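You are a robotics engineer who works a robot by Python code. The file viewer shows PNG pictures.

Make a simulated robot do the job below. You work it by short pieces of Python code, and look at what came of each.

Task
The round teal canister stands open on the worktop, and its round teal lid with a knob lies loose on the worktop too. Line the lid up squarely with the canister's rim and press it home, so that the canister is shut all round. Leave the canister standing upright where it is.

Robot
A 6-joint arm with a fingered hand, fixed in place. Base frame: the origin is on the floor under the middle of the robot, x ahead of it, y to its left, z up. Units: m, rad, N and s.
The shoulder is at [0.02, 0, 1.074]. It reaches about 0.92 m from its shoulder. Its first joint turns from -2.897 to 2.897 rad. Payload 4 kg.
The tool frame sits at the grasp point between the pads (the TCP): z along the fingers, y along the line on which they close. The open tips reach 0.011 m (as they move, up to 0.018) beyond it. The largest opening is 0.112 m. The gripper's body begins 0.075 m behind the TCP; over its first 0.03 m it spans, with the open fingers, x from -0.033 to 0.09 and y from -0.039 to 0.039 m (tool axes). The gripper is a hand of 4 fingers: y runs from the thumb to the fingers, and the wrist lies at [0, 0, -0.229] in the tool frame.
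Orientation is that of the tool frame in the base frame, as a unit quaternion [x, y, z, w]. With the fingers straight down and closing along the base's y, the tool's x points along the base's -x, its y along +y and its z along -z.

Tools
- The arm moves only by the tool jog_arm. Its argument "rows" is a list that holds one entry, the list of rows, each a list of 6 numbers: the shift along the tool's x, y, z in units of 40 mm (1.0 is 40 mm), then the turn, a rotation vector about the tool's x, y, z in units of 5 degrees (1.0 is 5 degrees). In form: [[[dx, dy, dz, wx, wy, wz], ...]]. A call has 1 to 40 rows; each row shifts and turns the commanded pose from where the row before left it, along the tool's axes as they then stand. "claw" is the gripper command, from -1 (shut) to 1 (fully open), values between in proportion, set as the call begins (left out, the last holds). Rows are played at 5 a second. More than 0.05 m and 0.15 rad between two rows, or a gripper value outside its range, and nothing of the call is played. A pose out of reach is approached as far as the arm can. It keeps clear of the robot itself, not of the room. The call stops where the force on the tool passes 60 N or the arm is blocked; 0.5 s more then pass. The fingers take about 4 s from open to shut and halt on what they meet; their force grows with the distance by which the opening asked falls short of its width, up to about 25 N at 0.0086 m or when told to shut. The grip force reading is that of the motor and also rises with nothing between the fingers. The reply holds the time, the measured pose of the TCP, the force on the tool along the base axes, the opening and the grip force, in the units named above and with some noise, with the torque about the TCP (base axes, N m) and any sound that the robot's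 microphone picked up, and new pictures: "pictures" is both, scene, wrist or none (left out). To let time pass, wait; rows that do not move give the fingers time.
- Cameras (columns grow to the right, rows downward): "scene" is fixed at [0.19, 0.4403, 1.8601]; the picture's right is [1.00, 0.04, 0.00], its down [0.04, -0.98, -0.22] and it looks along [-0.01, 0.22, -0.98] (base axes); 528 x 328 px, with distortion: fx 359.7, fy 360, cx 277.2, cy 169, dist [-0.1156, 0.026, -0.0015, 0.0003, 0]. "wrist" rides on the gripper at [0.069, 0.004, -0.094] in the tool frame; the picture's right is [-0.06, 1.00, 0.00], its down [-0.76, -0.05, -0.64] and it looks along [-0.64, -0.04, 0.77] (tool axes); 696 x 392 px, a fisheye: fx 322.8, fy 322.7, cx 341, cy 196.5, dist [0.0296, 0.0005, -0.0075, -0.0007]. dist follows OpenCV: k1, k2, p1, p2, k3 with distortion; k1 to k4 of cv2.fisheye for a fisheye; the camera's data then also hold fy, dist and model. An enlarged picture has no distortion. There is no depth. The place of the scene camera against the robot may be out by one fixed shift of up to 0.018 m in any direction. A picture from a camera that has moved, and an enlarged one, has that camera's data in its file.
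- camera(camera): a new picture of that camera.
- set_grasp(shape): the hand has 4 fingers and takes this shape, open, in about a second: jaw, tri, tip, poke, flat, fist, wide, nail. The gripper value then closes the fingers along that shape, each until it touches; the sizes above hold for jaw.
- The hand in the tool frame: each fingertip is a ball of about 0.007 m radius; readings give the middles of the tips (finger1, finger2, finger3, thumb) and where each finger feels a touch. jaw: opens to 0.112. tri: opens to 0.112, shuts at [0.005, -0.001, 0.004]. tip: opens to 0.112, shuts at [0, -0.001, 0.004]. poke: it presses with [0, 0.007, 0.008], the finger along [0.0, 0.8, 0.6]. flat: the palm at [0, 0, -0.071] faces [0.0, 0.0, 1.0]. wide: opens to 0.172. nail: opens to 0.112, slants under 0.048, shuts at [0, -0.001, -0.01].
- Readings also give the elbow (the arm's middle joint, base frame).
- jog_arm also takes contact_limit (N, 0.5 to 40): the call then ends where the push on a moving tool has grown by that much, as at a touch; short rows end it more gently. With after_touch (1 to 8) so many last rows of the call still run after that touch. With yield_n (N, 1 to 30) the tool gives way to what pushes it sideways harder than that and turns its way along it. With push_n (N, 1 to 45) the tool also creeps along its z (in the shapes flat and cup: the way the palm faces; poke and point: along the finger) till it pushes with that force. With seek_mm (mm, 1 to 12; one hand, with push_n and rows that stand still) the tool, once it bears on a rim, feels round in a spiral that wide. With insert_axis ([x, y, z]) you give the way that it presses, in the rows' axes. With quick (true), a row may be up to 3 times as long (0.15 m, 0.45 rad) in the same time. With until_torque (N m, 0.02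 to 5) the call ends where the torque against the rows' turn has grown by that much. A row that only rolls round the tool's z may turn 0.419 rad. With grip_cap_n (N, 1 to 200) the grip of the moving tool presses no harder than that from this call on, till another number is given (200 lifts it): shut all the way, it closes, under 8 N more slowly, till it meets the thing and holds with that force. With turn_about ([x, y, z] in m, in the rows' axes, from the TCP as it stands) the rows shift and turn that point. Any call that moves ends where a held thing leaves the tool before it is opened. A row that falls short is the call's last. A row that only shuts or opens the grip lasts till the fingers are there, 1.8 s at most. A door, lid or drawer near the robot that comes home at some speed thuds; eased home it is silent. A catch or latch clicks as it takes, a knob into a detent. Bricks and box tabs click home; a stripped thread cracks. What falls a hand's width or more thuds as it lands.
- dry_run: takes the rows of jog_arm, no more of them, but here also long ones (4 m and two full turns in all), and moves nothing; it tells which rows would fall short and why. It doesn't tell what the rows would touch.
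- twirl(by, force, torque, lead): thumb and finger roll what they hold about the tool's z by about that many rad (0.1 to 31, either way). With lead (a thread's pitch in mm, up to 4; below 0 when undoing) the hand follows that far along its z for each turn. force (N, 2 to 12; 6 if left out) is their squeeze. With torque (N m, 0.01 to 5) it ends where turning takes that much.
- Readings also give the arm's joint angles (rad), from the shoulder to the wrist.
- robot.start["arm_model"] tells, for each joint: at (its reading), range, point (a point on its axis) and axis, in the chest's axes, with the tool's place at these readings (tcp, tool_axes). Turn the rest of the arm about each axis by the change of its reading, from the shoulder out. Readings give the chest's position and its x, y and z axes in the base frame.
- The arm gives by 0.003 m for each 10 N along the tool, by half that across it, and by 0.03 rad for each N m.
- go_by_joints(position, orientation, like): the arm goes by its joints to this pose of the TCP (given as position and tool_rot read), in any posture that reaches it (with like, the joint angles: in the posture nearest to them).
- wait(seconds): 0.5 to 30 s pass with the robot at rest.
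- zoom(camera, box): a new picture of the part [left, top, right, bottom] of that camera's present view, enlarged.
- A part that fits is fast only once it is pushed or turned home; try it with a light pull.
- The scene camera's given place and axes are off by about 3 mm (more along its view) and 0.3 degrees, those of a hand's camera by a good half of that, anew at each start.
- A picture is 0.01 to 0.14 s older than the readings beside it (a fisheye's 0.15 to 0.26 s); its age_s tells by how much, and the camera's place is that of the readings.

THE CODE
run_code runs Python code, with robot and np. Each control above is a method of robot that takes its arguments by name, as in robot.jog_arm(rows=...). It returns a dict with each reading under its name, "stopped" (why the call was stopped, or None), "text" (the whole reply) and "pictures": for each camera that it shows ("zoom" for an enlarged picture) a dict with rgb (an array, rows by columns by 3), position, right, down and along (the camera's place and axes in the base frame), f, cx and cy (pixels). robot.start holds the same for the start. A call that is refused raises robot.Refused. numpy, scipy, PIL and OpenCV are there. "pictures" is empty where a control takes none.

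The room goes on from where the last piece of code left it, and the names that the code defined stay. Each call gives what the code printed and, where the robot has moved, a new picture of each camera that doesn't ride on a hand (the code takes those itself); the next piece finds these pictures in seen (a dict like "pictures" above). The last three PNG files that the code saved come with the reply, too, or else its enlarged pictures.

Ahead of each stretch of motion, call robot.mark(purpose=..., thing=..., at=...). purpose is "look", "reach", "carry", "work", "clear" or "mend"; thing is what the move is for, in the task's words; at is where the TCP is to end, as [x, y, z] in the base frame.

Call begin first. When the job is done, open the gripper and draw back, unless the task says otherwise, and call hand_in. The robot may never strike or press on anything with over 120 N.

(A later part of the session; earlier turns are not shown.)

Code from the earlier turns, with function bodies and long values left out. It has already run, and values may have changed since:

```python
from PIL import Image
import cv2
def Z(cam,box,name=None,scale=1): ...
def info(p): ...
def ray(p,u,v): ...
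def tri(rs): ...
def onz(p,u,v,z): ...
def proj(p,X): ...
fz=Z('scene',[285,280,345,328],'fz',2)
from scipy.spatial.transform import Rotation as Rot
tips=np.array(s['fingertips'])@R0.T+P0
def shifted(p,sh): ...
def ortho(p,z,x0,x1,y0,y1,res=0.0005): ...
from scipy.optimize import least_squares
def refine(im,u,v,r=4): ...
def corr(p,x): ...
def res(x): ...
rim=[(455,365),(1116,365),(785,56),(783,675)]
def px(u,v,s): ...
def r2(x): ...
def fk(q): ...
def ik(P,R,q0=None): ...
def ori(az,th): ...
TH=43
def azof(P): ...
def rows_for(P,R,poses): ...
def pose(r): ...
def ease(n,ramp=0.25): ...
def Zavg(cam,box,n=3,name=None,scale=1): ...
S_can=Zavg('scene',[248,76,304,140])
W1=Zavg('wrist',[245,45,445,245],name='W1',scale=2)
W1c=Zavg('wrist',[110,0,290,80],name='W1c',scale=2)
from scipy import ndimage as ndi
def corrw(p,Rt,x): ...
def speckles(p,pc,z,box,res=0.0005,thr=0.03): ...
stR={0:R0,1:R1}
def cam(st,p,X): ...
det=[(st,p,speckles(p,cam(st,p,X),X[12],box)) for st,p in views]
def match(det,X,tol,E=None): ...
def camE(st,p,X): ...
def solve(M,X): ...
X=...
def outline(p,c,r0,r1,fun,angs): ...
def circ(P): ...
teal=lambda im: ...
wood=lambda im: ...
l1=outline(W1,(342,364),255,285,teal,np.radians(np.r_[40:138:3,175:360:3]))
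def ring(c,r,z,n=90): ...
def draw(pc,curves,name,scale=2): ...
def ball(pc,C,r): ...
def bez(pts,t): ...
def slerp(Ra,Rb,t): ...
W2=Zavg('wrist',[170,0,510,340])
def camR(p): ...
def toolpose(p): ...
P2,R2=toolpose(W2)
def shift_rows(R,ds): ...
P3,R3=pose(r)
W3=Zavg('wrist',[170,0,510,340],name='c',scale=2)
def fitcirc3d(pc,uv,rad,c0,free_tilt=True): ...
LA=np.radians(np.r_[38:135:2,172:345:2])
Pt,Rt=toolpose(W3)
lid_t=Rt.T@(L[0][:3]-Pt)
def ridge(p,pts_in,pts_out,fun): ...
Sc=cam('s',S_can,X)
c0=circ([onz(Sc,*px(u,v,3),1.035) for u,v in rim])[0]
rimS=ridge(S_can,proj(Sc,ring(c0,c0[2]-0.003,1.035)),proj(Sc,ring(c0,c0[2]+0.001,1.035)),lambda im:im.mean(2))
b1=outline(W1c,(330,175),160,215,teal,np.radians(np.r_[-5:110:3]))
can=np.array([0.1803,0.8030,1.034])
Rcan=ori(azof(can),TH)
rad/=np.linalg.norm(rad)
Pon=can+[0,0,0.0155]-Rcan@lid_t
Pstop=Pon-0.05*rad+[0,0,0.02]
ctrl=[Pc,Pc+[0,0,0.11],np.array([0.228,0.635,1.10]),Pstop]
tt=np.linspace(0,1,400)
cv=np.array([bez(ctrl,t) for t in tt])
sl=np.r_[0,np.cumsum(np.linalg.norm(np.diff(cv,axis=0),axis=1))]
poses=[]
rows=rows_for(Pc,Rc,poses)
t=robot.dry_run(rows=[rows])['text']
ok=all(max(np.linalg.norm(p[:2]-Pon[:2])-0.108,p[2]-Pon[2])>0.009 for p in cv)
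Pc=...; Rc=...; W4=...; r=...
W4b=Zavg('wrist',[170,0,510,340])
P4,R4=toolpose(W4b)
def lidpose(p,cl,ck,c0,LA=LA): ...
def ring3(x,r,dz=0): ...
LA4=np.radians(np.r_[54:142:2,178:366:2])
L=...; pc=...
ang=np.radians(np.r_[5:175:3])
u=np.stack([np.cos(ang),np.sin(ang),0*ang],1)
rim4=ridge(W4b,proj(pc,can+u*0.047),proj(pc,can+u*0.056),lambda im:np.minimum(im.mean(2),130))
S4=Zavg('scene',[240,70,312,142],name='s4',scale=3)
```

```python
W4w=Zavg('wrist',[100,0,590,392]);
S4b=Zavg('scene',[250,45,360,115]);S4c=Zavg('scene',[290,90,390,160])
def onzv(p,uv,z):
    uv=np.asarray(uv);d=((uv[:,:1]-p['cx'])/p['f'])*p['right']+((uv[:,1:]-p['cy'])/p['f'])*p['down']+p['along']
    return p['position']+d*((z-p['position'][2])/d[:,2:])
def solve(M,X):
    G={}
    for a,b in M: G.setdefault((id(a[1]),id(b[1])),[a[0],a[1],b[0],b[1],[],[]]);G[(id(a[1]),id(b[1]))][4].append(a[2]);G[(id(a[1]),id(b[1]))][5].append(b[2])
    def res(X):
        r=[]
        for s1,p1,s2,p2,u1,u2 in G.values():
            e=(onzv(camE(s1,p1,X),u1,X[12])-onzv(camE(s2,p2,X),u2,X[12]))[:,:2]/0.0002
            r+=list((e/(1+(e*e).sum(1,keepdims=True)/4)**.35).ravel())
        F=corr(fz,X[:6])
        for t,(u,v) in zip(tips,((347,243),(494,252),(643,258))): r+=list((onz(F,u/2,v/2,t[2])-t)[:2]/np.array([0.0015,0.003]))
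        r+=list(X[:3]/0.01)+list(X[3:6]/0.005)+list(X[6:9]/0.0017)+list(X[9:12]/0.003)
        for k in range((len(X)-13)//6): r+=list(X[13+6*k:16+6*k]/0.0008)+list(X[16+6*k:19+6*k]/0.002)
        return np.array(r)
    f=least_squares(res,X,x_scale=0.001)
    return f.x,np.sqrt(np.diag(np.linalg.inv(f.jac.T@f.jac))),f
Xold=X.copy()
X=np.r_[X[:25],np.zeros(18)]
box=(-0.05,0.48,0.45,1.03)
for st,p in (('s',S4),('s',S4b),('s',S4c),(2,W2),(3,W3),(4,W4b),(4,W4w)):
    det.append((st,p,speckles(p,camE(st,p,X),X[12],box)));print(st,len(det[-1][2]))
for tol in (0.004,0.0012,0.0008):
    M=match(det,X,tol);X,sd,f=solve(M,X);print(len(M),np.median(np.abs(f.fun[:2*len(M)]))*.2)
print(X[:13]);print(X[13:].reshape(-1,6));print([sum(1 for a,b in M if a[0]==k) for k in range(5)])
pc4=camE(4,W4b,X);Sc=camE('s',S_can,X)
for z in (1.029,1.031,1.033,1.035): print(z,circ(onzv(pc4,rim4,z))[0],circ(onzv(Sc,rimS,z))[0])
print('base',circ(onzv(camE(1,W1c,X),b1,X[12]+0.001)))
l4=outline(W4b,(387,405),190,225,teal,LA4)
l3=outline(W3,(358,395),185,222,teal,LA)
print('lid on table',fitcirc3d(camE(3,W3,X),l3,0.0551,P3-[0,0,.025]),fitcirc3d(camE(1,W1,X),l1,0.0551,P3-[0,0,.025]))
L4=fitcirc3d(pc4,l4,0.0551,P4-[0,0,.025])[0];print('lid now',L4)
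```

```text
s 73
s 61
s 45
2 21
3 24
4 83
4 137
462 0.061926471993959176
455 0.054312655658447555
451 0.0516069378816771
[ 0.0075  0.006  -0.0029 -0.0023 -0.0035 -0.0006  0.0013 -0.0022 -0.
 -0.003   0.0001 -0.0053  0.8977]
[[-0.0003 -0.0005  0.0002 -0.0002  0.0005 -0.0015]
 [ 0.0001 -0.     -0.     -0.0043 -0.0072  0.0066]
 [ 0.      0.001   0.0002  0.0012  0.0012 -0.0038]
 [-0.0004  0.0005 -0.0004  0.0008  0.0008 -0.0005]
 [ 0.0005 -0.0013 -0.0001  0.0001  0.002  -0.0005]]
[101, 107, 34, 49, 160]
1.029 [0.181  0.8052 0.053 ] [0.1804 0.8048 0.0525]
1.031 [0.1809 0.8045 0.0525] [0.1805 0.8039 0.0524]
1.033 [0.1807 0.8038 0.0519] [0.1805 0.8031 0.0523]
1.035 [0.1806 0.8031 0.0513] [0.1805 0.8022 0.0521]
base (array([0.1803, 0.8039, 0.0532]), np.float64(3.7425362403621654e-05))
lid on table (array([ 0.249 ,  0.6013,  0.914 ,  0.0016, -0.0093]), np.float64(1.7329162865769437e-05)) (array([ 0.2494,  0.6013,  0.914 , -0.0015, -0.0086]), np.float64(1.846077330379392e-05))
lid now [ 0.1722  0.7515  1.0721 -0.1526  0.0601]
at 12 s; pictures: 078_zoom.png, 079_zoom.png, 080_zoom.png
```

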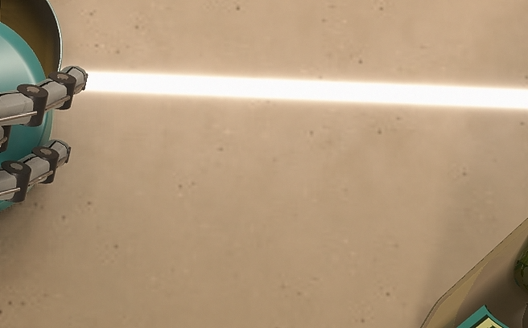

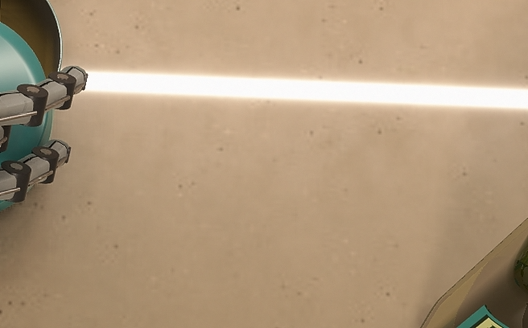

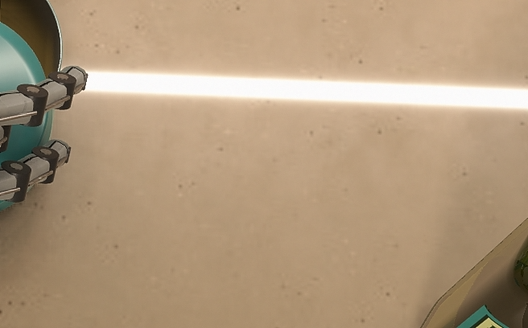

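```python
can=np.array([0.1807,0.8042,1.0315]);BIAS=np.array([0,-0.007])
def target(Lx,Pc,Rc,goal,yaw=0):
    n=np.r_[Lx[3:5]-BIAS,1];n/=np.linalg.norm(n);ax=np.cross(n,[0,0,1])
    Rf=Rot.from_rotvec([0,0,yaw]).as_matrix()@Rot.from_rotvec(ax/np.linalg.norm(ax)*np.arccos(n[2])).as_matrix()
    return goal+Rf@(Pc-Lx[:3]),Rf@Rc
goal=can+[0,0,0.0163+0.006]
for yaw in (-0.17,-0.08,0,0.08,0.17):
    Pt,Rt=target(L4,Pc,Rc,goal,yaw);print(yaw,Pt,Rt[:,2],ik(Pt,Rt,r['joint angles']))
Pt,Rt=target(L4,Pc,Rc,goal,0)
poses=[(bez([Pc,np.r_[Pc[:2]*.25+Pt[:2]*.75,Pc[2]],Pt],t),slerp(Rc,Rt,t)) for t in ease(7,0.4)]
rows=rows_for(Pc,Rc,poses);t=robot.dry_run(rows=[rows])['text'];print(t)
if t.startswith('every'):
    robot.mark(purpose='carry',thing='lid',at=Pt.tolist())
    r=robot.jog_arm(rows=[rows]);print(r['text']);Pc,Rc=poses[-1]
```

```text
-0.17 [0.1822 0.8037 1.0767] [ 0.1461  0.7018 -0.6972] (array([-1.3741,  1.0298,  0.    ,  0.685 ,  0.0076,  0.6275,  1.7983]), np.float64(6.758150677321803e-08))
-0.08 [0.1822 0.8038 1.0767] [ 0.0824  0.7121 -0.6972] (array([-1.3384,  1.0369,  0.    ,  0.6698, -0.1044,  0.6364,  1.777 ]), np.float64(2.7591653307028085e-12))
0 [0.1822 0.8039 1.0767] [ 0.0252  0.7164 -0.6972] (array([-1.3068,  1.0569,  0.    ,  0.6271, -0.2074,  0.6611,  1.7643]), np.float64(3.9385878119033003e-10))
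0.08 [0.1823 0.8041 1.0767] [-0.0321  0.7162 -0.6972] (array([-1.2749,  1.0959,  0.    ,  0.542 , -0.3208,  0.7081,  1.7672]), np.float64(6.321990493240904e-11))
0.17 [0.1823 0.8042 1.0767] [-0.0964  0.7104 -0.6972] (array([-1.2356,  1.2089,  0.    ,  0.2895, -0.502 ,  0.8333,  1.8433]), np.float64(0.0015074890824665777))
every row is in reach
fingertips at the last pose, as now bent (base frame): [[0.25, 0.806, 1.077], [0.194, 0.804, 1.072], [0.241, 0.781, 1.051], [0.168, 0.808, 1.078]]
clock: 14.0
position: [0.1826, 0.8037, 1.0772]
tool_rot: [0.732, 0.559, 0.252, -0.298]
force: [-0.1, -0.9, -1.0]
torque: [-0.02, -0.02, -0.01]
grip_width: 0.0165
grip_force: 25.2
shape: tip
fingertips: [[0.0188, 0.0656, 0.0037], [0.0004, 0.012, 0.004], [-0.0189, 0.0656, 0.0026], [0.0, -0.0152, 0.002]]
touch: [-, [0.0, 0.0101, 0.0039], -, [-0.0007, -0.0096, 0.0021]]
joint angles: [-1.312, 1.052, 0.0, 0.634, -0.19, 0.656, 1.758]
elbow: [0.113, 0.3425, 1.2355]
joints allow a turn about the tool's z of: [1.222, -4.712]
chest position: [0.0006, -0.0006, 1.0749]
chest axes: [[1.0, 0.0, 0.0], [0.0, 1.0, 0.0], [0.0, 0.0, 1.0]]
at 14 s; pictures: scene
```

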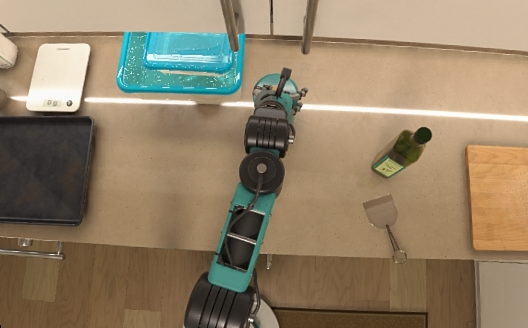

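```python
MAP=np.array([onz(camE(st,p,X),*uv,X[12]) for st,p,d in det if st==4 for _,uv,_ in d])
def locate(p):
    Pt,Rt=toolpose(p);p0=corrw(p,Rt,X[6:12]);e=np.zeros(6)
    d=speckles(p,p0,X[12],box);uv=np.array([q[1] for q in d])
    for tol in (0.004,0.0012,0.0007):
        Q=onzv(corr(p0,e),uv,X[12]);D=np.linalg.norm(Q[:,None]-MAP[None],axis=2);j=D.argmin(1);m=D.min(1)<tol
        f=least_squares(lambda e:np.r_[((onzv(corr(p0,e),uv[m],X[12])-MAP[j[m]])[:,:2]/0.0002).ravel(),e[:3]/0.001,e[3:]/0.003],e,loss='soft_l1',x_scale=0.001);e=f.x
    return corr(p0,e),e,m.sum()
def lidnow(name='c',cl=(387,405),LA_=LA4):
    p=Zavg('wrist',[170,0,510,340]);pc,e,n=locate(p);print('cam corr',e,n,'tcp',toolpose(p)[0]+e[:3])
    l=outline(p,cl,185,235,teal,LA_);L,er=fitcirc3d(pc,l,0.0551,toolpose(p)[0]-[0,0,.025])
    n=np.r_[L[3:5]-BIAS,1];n/=np.linalg.norm(n)
    print('lid',L,round(er*1000,3),'tilt deg',np.degrees(L[3:5]-BIAS),'skirt edge vs rim mm',(L[:3]-0.0163*n-can)*1000)
    draw(pc,[(ring3(L,0.0551),(255,0,0)),(ring3(L,0.0551,-0.0163),(255,255,0)),(ring(can,0.0532,can[2]),(0,255,0))],name)
    return L,pc
L5,pc5=lidnow()
S5=Zavg('scene',[240,64,312,136]);draw(camE('s',S5,X),[(ring3(L5,0.0551),(255,0,0)),(ring(can,0.0532,can[2]),(0,255,0))],'s4',3)
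```

```text
cam corr [-0.0005  0.0013 -0.0012  0.0023  0.0011 -0.0002] 37 tcp [0.181  0.8054 1.0764]
lid [ 0.1807  0.8056  1.0533 -0.006  -0.0037] 0.021 tilt deg [-0.3414  0.1919] skirt edge vs rim mm [0.1382 1.306  5.4643]
at 14 s; pictures: c.png, s4.png
```

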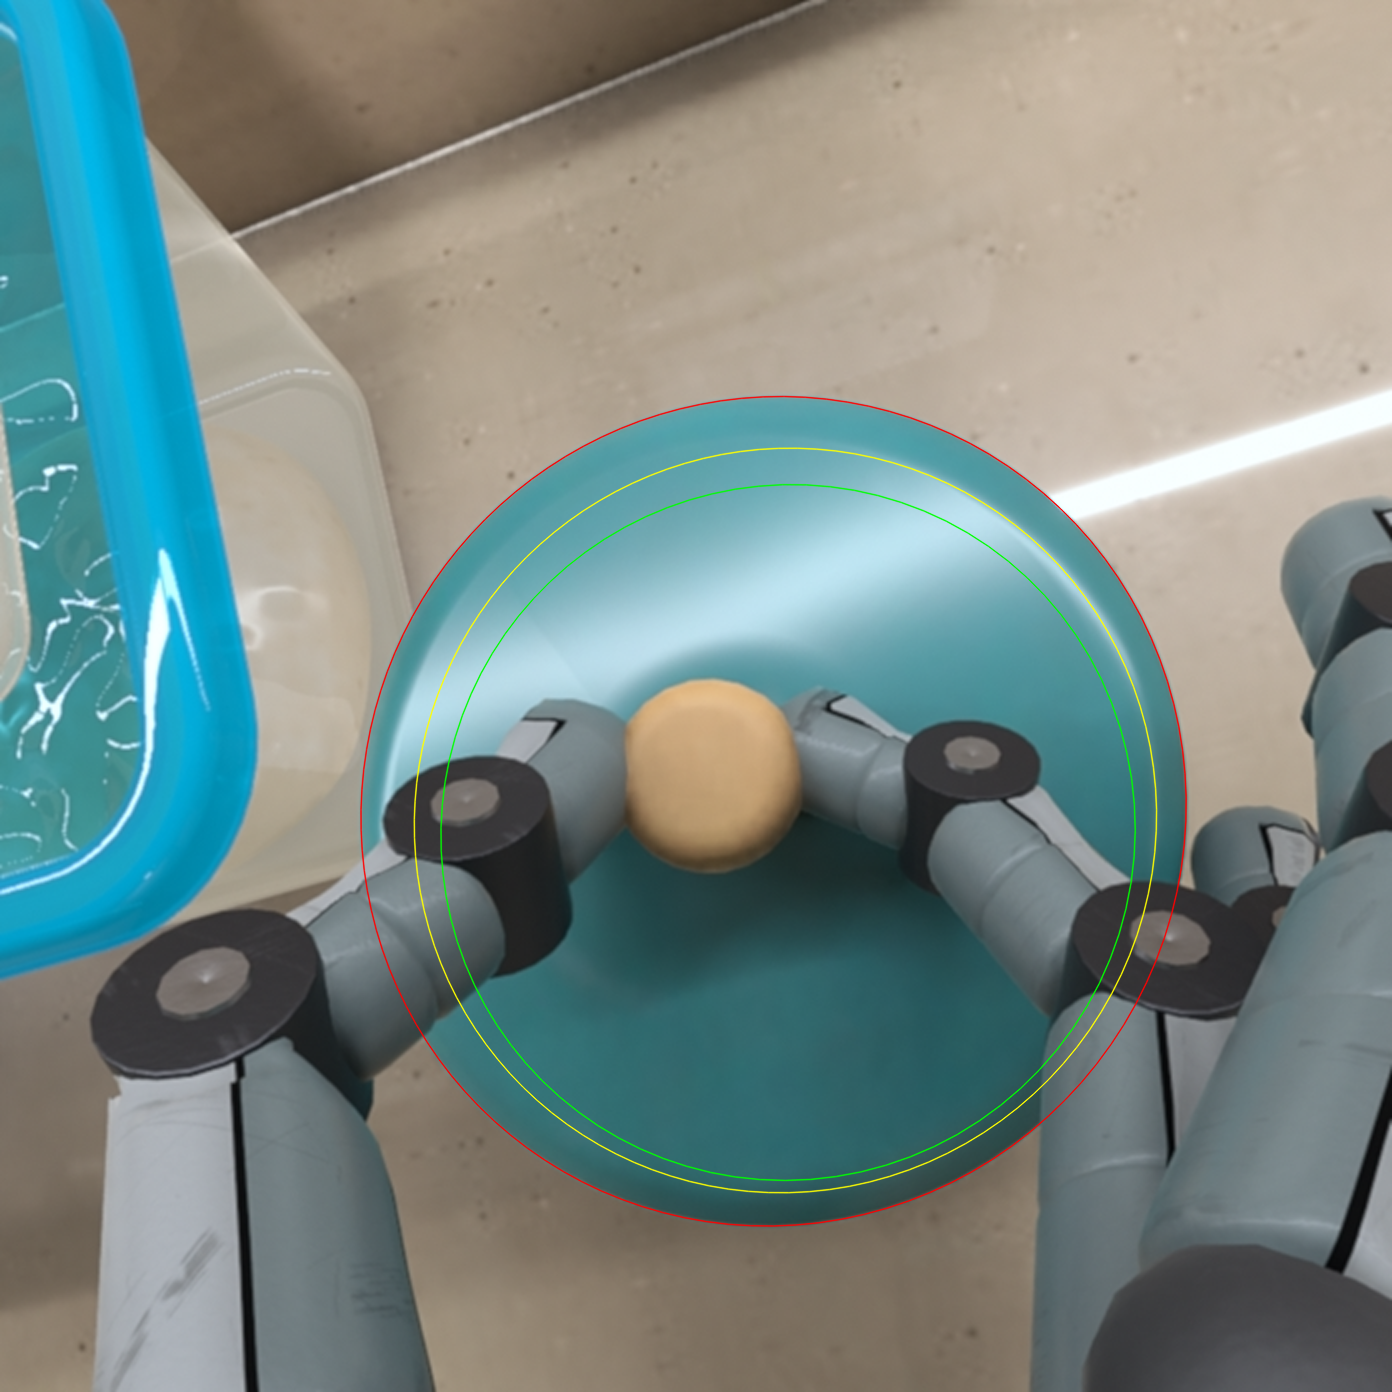

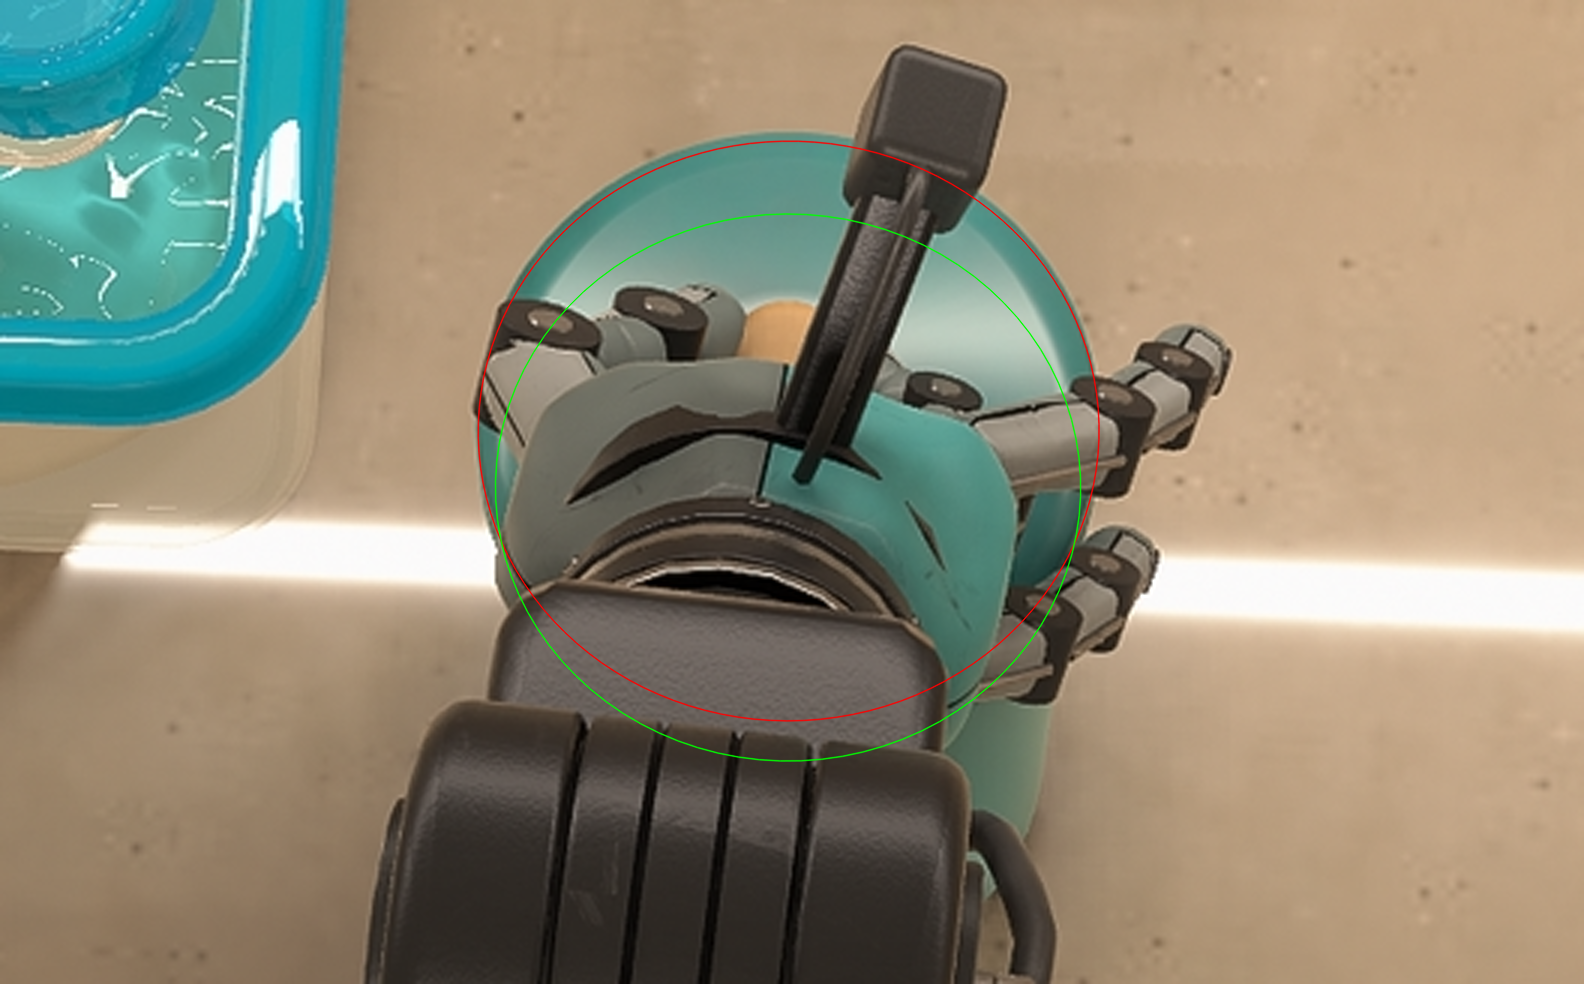

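```python
ds=[[0,-0.0016,-0.002]]+[[0,0,-0.002]]*12
robot.mark(purpose='carry',thing='lid',at=(Pc+[0,-0.0016,-0.021]).tolist())
r=robot.jog_arm(rows=[shift_rows(Rc,ds)],contact_limit=6);print(r['text'])
L6,pc6=lidnow()
```

```text
clock: 16.8
position: [0.1822, 0.8014, 1.0616]
tool_rot: [0.732, 0.559, 0.252, -0.298]
force: [0.3, -0.1, 0.9]
torque: [-0.02, 0.03, 0.03]
grip_width: 0.0165
grip_force: 24.7
shape: tip
fingertips: [[0.0188, 0.0656, 0.0037], [0.0006, 0.0109, 0.0032], [-0.0189, 0.0656, 0.0026], [0.0, -0.0152, 0.002]]
touch: [-, [0.0003, 0.0098, 0.0034], -, [-0.0013, -0.0091, 0.0021]]
joint angles: [-1.311, 1.044, 0.0, 0.71, -0.183, 0.59, 1.742]
elbow: [0.1099, 0.3462, 1.2373]
joints allow a turn about the tool's z of: [1.222, -4.712]
chest position: [0.0006, -0.0006, 1.0749]
chest axes: [[1.0, 0.0, 0.0], [0.0, 1.0, 0.0], [0.0, 0.0, 1.0]]
stopped in row 12: the force on the tool changed by as much as was asked; the commanded pose now lies on the row's line, as far along as the tool got
cam corr [-0.0014 -0.0003 -0.0014  0.0087 -0.0015  0.0047] 14 tcp [0.1815 0.8025 1.0584]
lid [ 0.1816  0.8032  1.0354 -0.0082 -0.0083] 0.023 tilt deg [-0.472  -0.0722] skirt edge vs rim mm [  1.0165  -0.9891 -12.3667]
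at 17 s; pictures: scene, c.png
```

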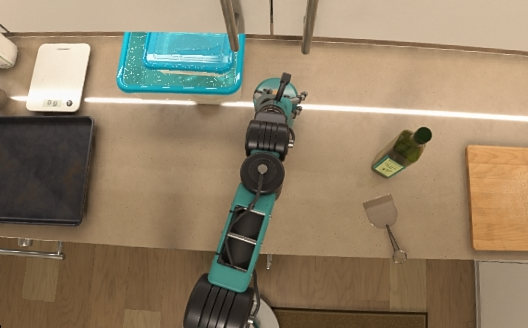

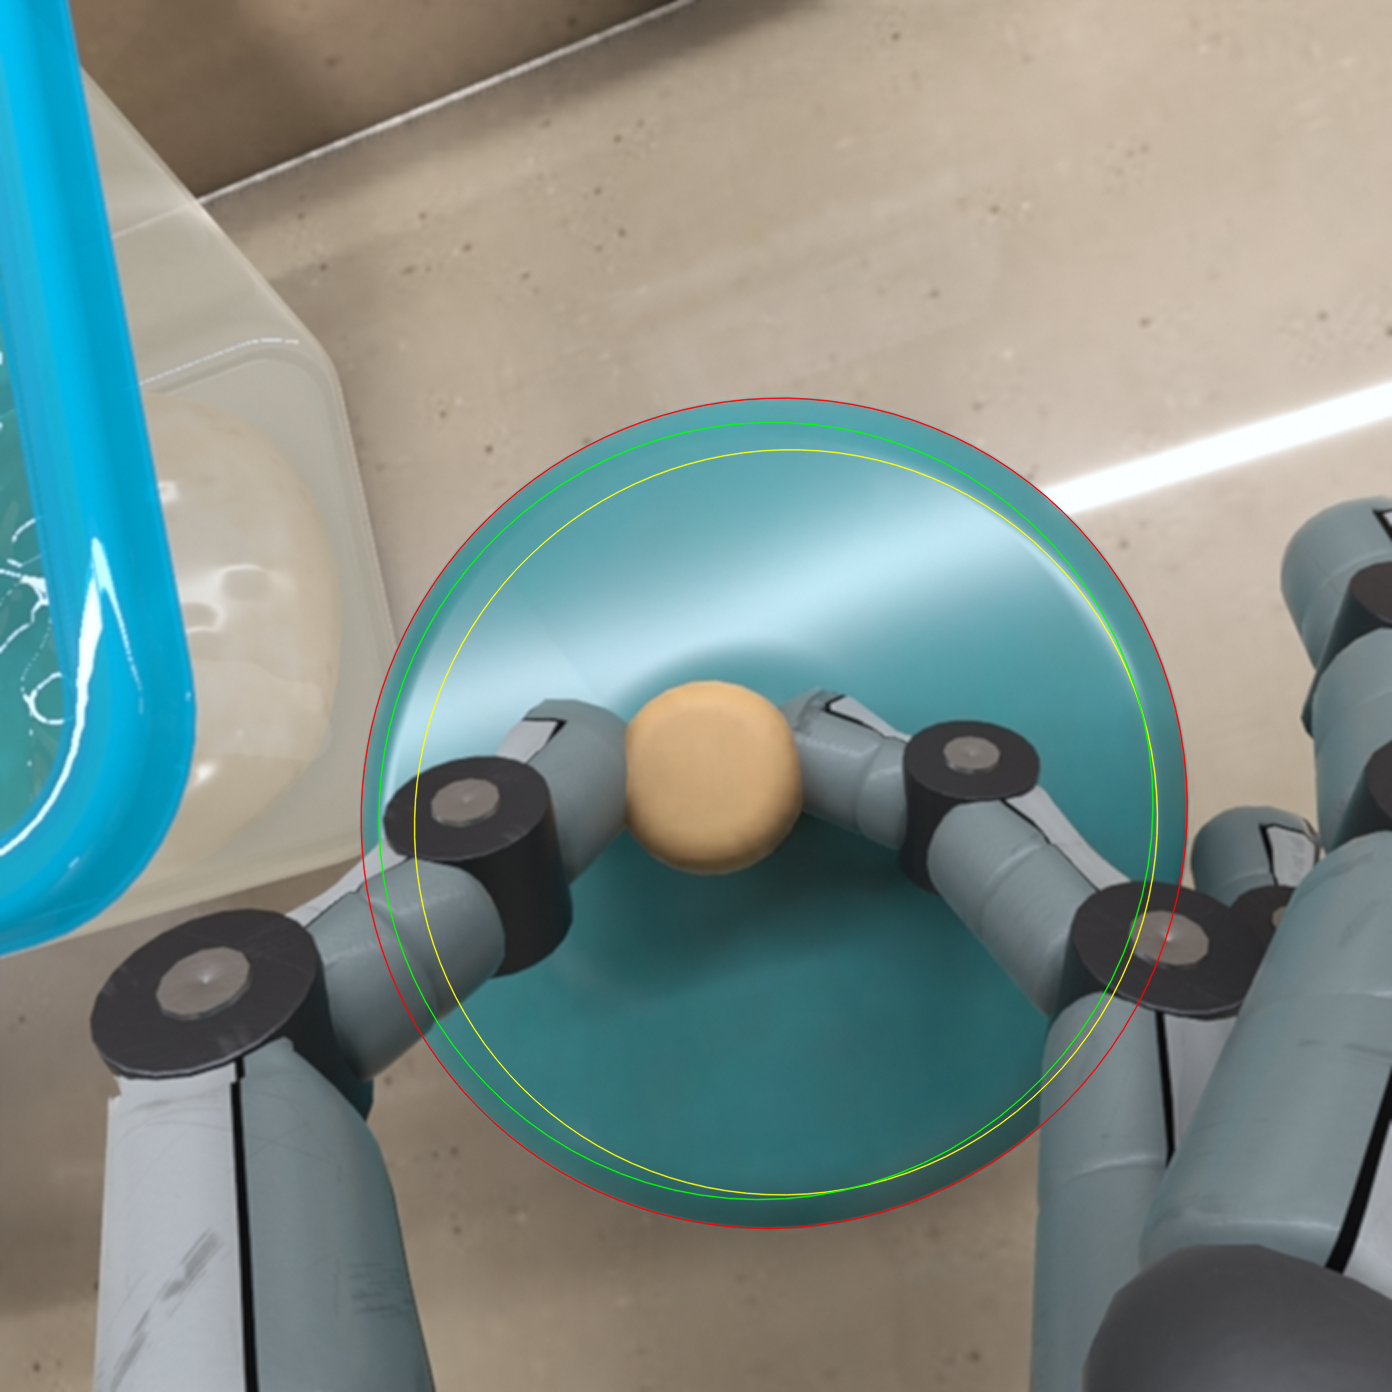

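```python
S6=Zavg('scene',[240,64,312,136])
P6,R6=pose(r)
robot.mark(purpose='work',thing='lid',at=(P6+[0,0,-0.004]).tolist())
ds=[[0,0.0004,-0.0015]]*6+[[0,0,0]]*3
r=robot.jog_arm(rows=[shift_rows(Rc,ds)]);print(r['text'])
L7,pc7=lidnow()
S7=Zavg('scene',[240,64,312,136]);Image.fromarray(np.hstack([S6['rgb'][:,120:420],S7['rgb'][:,120:420]])).resize((1800,984),Image.BICUBIC).save('s4.png')
```

```text
clock: 18.8
position: [0.1821, 0.8044, 1.0591]
tool_rot: [0.731, 0.558, 0.254, -0.302]
force: [0.9, -2.3, 12.6]
mean force: [1.46, -2.83, 12.59]
torque: [0.03, -0.08, 0.02]
grip_width: 0.017
grip_force: 24.7
shape: tip
fingertips: [[0.0188, 0.0656, 0.0037], [0.0006, 0.0109, 0.0032], [-0.0189, 0.0656, 0.0026], [0.0, -0.0152, 0.002]]
touch: [-, [-0.0013, 0.0093, 0.0056], -, [-0.0005, -0.0105, 0.0015]]
joint angles: [-1.312, 1.047, 0.0, 0.712, -0.182, 0.576, 1.744]
elbow: [0.1122, 0.3423, 1.2361]
joints allow a turn about the tool's z of: [1.222, -4.712]
chest position: [0.0006, -0.001, 1.0749]
chest axes: [[1.0, 0.0, 0.0], [0.0, 1.0, 0.0004], [0.0, -0.0004, 1.0]]
heard: snap
cam corr [-0.0006  0.0013 -0.0028  0.0057  0.0024 -0.0002] 34 tcp [0.1812 0.8058 1.0573]
lid [ 0.1807  0.8057  1.0348 -0.0013 -0.0009] 0.021 tilt deg [-0.0728  0.3491] skirt edge vs rim mm [  0.014    1.3708 -12.959 ]
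at 19 s; pictures: scene, c.png, s4.png
```

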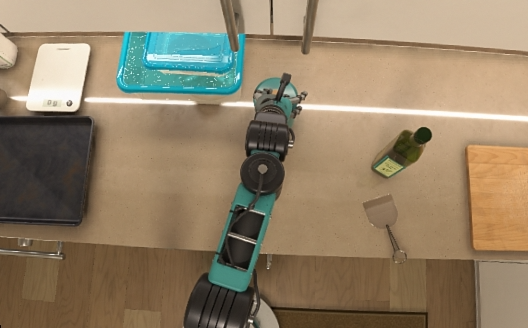

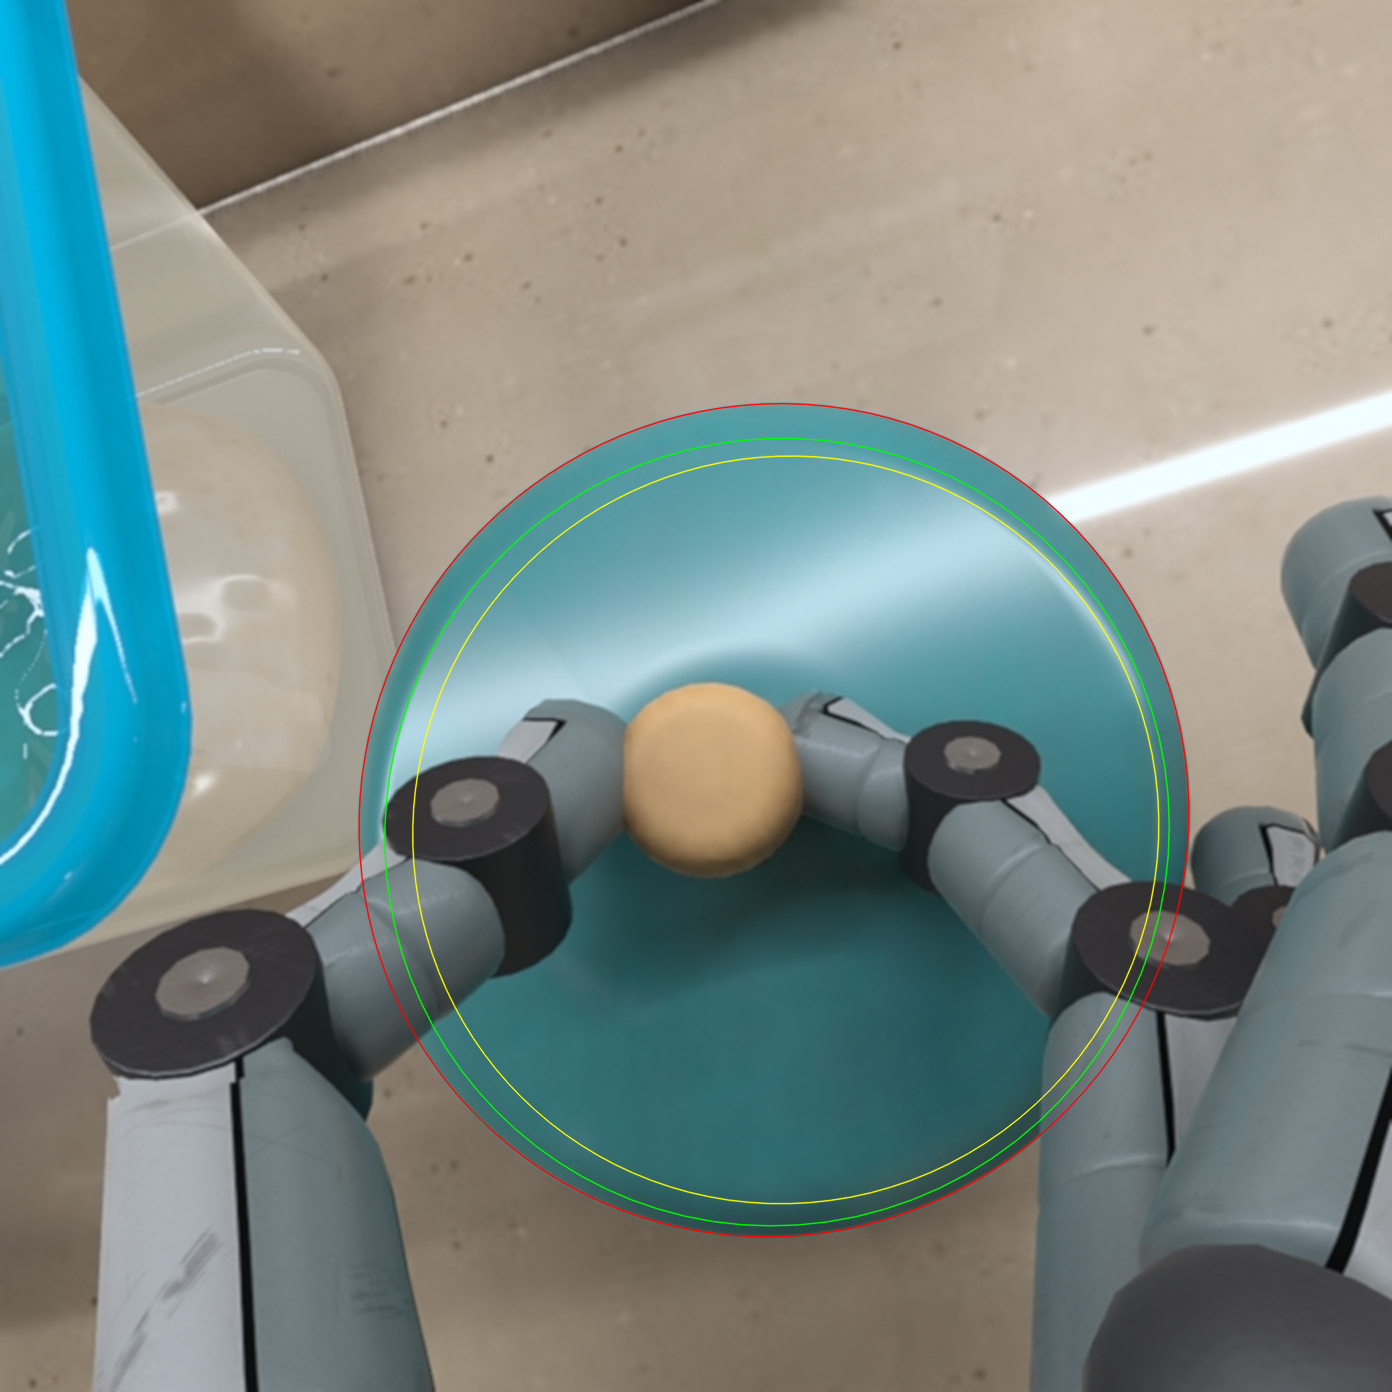

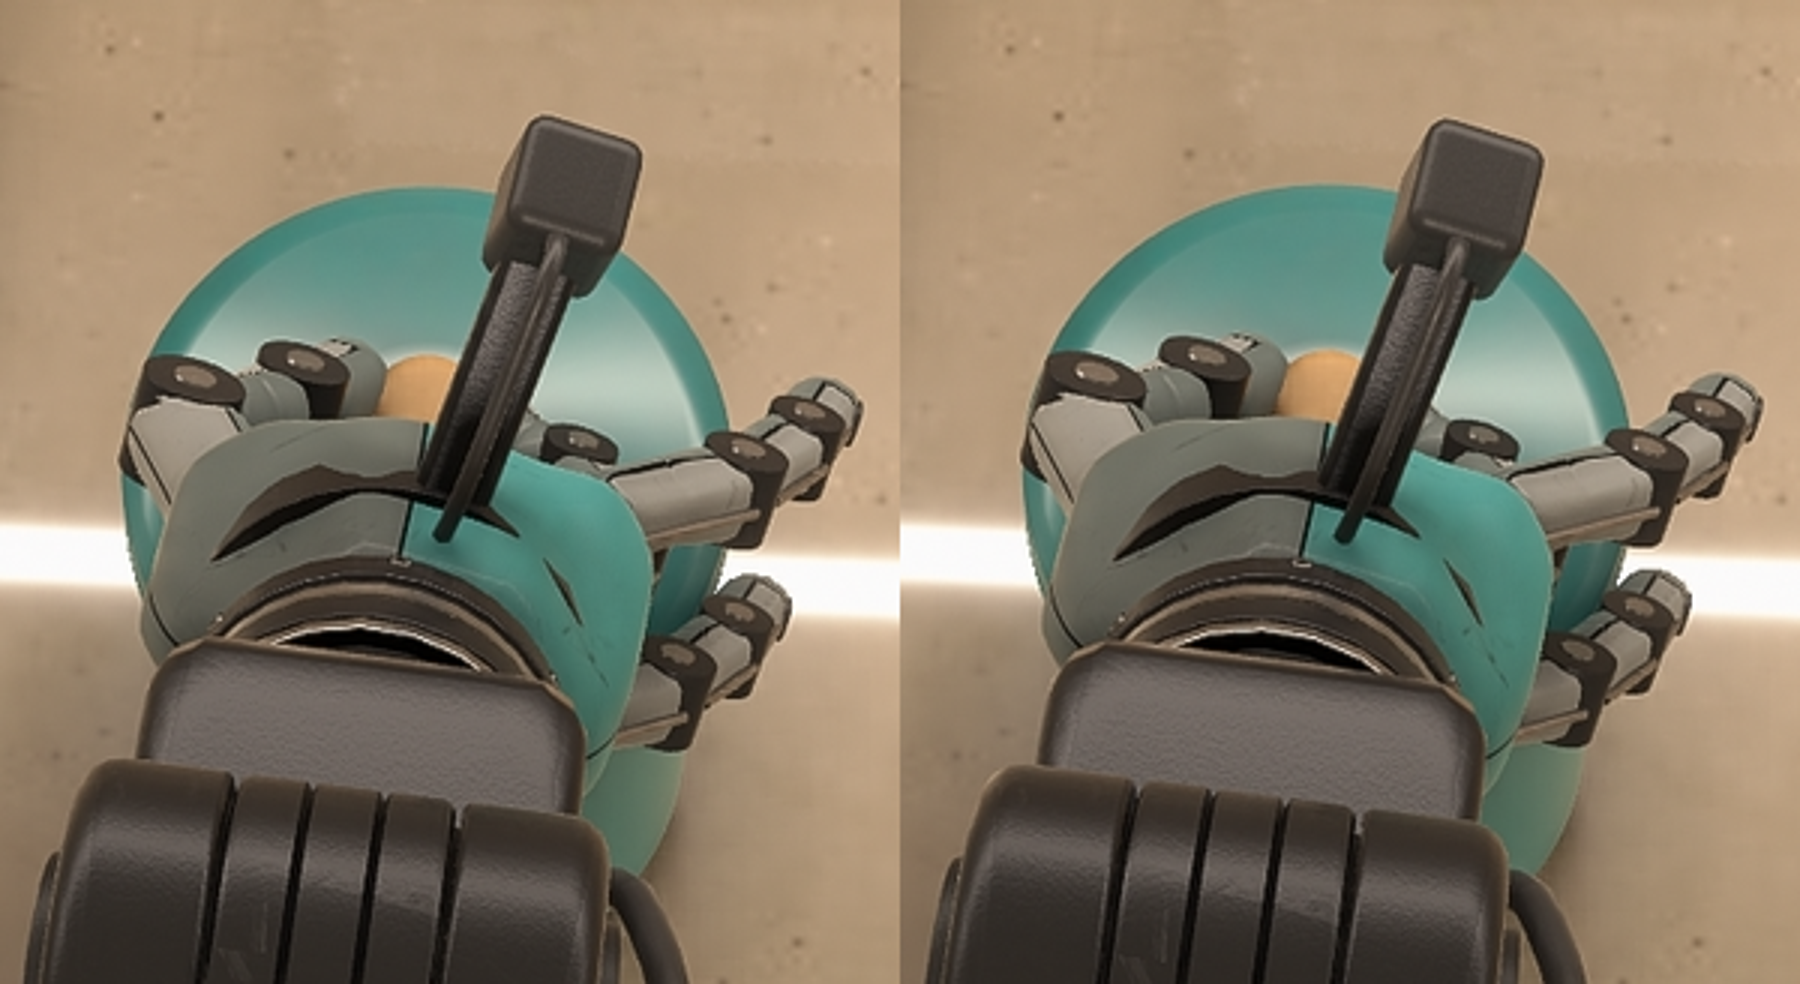

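```python
robot.mark(purpose='work',thing='lid',at=(P6+[0,0,0.001]).tolist())
ds=[[0,-0.0005,0.0034]]*4+[[0,0,0]]*4
r=robot.jog_arm(rows=[shift_rows(Rc,ds)]);print(r['text'])
L8,pc8=lidnow()
S8=Zavg('scene',[240,64,312,136]);Image.fromarray(np.hstack([S7['rgb'][:,120:420],S8['rgb'][:,120:420]])).resize((1800,984),Image.BICUBIC).save('s4.png')
```

```text
clock: 20.5
position: [0.1828, 0.8035, 1.0639]
tool_rot: [0.733, 0.558, 0.249, -0.299]
force: [-0.3, 0.5, -1.0]
mean force: [-0.17, 0.28, -0.56]
torque: [0.0, -0.02, 0.0]
grip_width: 0.0166
grip_force: 25.1
shape: tip
fingertips: [[0.0188, 0.0656, 0.0037], [0.0006, 0.0109, 0.0032], [-0.0189, 0.0656, 0.0026], [0.0, -0.0152, 0.002]]
touch: [-, [-0.0005, 0.009, 0.0042], -, [-0.0007, -0.0101, 0.0022]]
joint angles: [-1.311, 1.051, 0.0, 0.682, -0.188, 0.611, 1.752]
elbow: [0.1137, 0.343, 1.2336]
joints allow a turn about the tool's z of: [1.222, -4.712]
chest position: [0.0006, -0.0006, 1.0749]
chest axes: [[1.0, 0.0, 0.0], [0.0, 1.0, 0.0], [0.0, 0.0, 1.0]]
heard: pop
cam corr [-0.0011  0.0022 -0.0021  0.0022  0.0024 -0.0003] 33 tcp [0.1804 0.8058 1.0634]
lid [ 0.1802  0.8051  1.0405 -0.0162  0.022 ] 0.02 tilt deg [-0.9282  1.6614] skirt edge vs rim mm [-0.2217  0.4047 -7.3045]
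at 21 s; pictures: scene, c.png, s4.png
```

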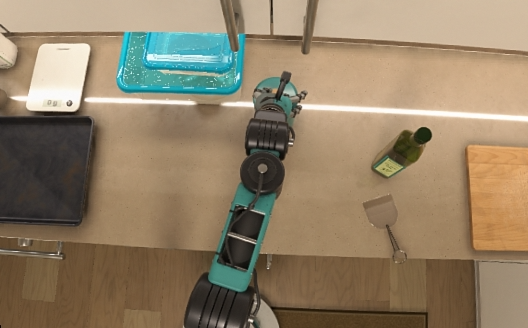

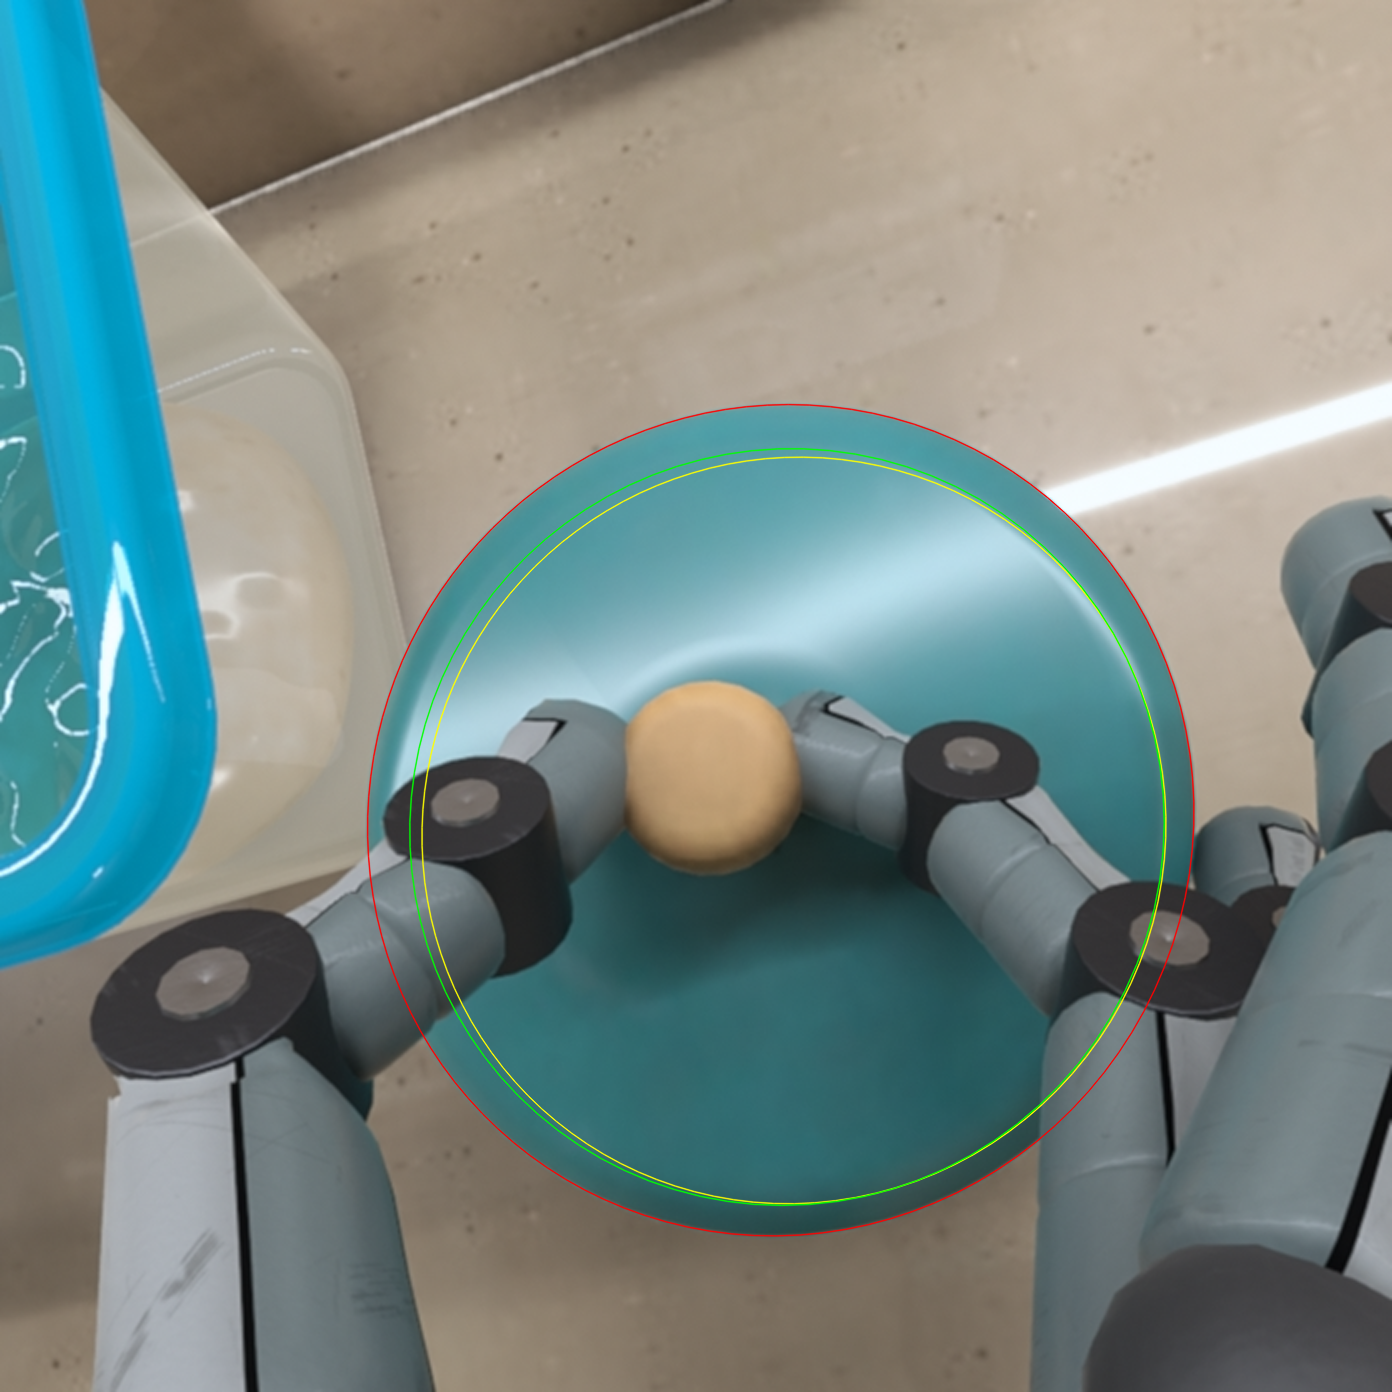

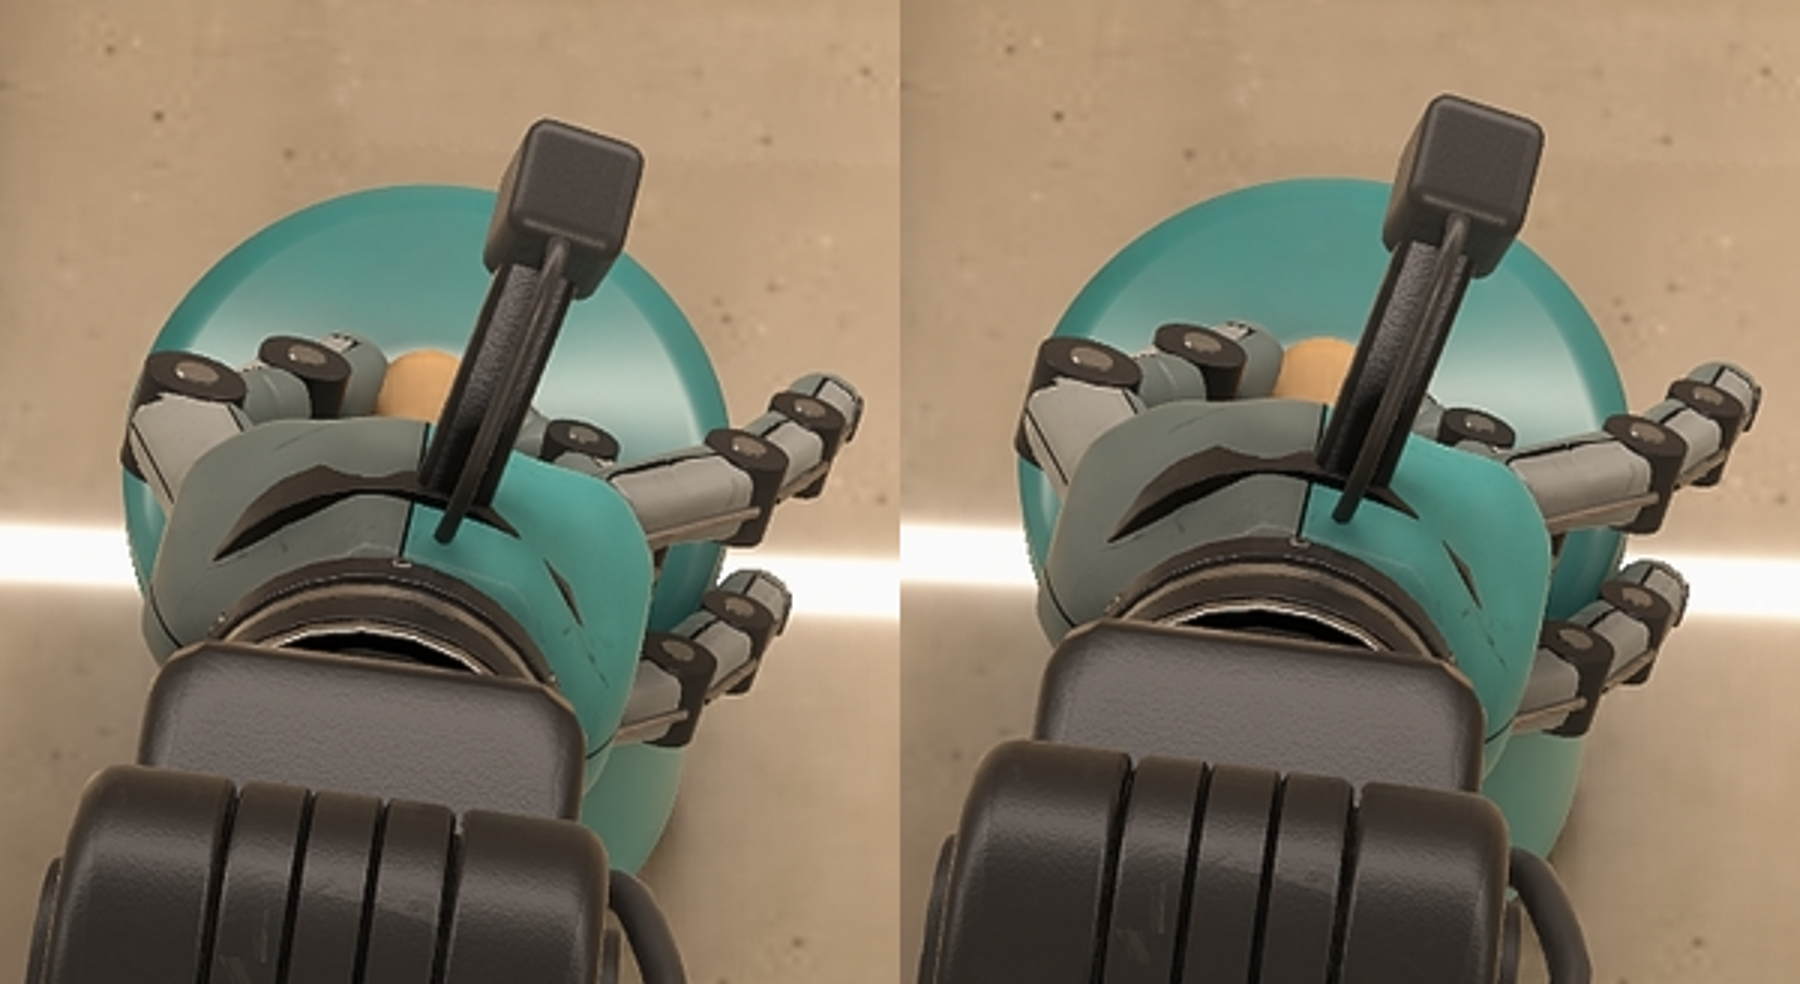

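```python
Pc=np.array([0.1812,0.8045,1.0637])
goal=np.array([0.1807,0.8046,can[2]+0.0163+0.006])
Pt,Rt=target(L8,Pc,Rc,goal,0)
poses=[(Pc+(Pt-Pc)*t,slerp(Rc,Rt,t)) for t in ease(4,0.4)]
robot.mark(purpose='mend',thing='lid',at=Pt.tolist())
r=robot.jog_arm(rows=[rows_for(Pc,Rc,poses)]);print(r['text']);Pc,Rc=poses[-1]
L9,pc9=lidnow(cl=(390,410))
S9=Zavg('scene',[240,64,312,136]);Image.fromarray(np.hstack([S5['rgb'][:,120:420],S9['rgb'][:,120:420]])).resize((1800,984),Image.BICUBIC).save('s4.png')
```

```text
clock: 21.7
position: [0.1833, 0.8027, 1.0785]
tool_rot: [0.727, 0.556, 0.252, -0.315]
force: [0.6, -0.1, -0.7]
torque: [0.01, 0.03, -0.02]
grip_width: 0.0166
grip_force: 24.6
shape: tip
fingertips: [[0.0188, 0.0656, 0.0037], [0.0006, 0.0109, 0.0032], [-0.0189, 0.0656, 0.0026], [0.0, -0.0152, 0.002]]
touch: [-, [0.0002, 0.0094, 0.0041], -, [-0.0009, -0.0103, 0.002]]
joint angles: [-1.299, 1.019, 0.0, 0.717, -0.22, 0.579, 1.766]
elbow: [0.1135, 0.3392, 1.2457]
joints allow a turn about the tool's z of: [1.222, -4.712]
chest position: [0.0006, -0.0005, 1.0749]
chest axes: [[1.0, 0.0, 0.0], [0.0, 1.0, -0.0001], [0.0, 0.0001, 1.0]]
cam corr [-0.0001  0.0024 -0.0039  0.0014  0.0032 -0.0065] 35 tcp [0.1818 0.8036 1.0754]
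lid [ 0.1814  0.8035  1.0525 -0.     -0.0038] 0.023 tilt deg [-0.0003  0.1844] skirt edge vs rim mm [ 0.7078 -0.7228  4.6587]
at 22 s; pictures: scene, c.png, s4.png
```

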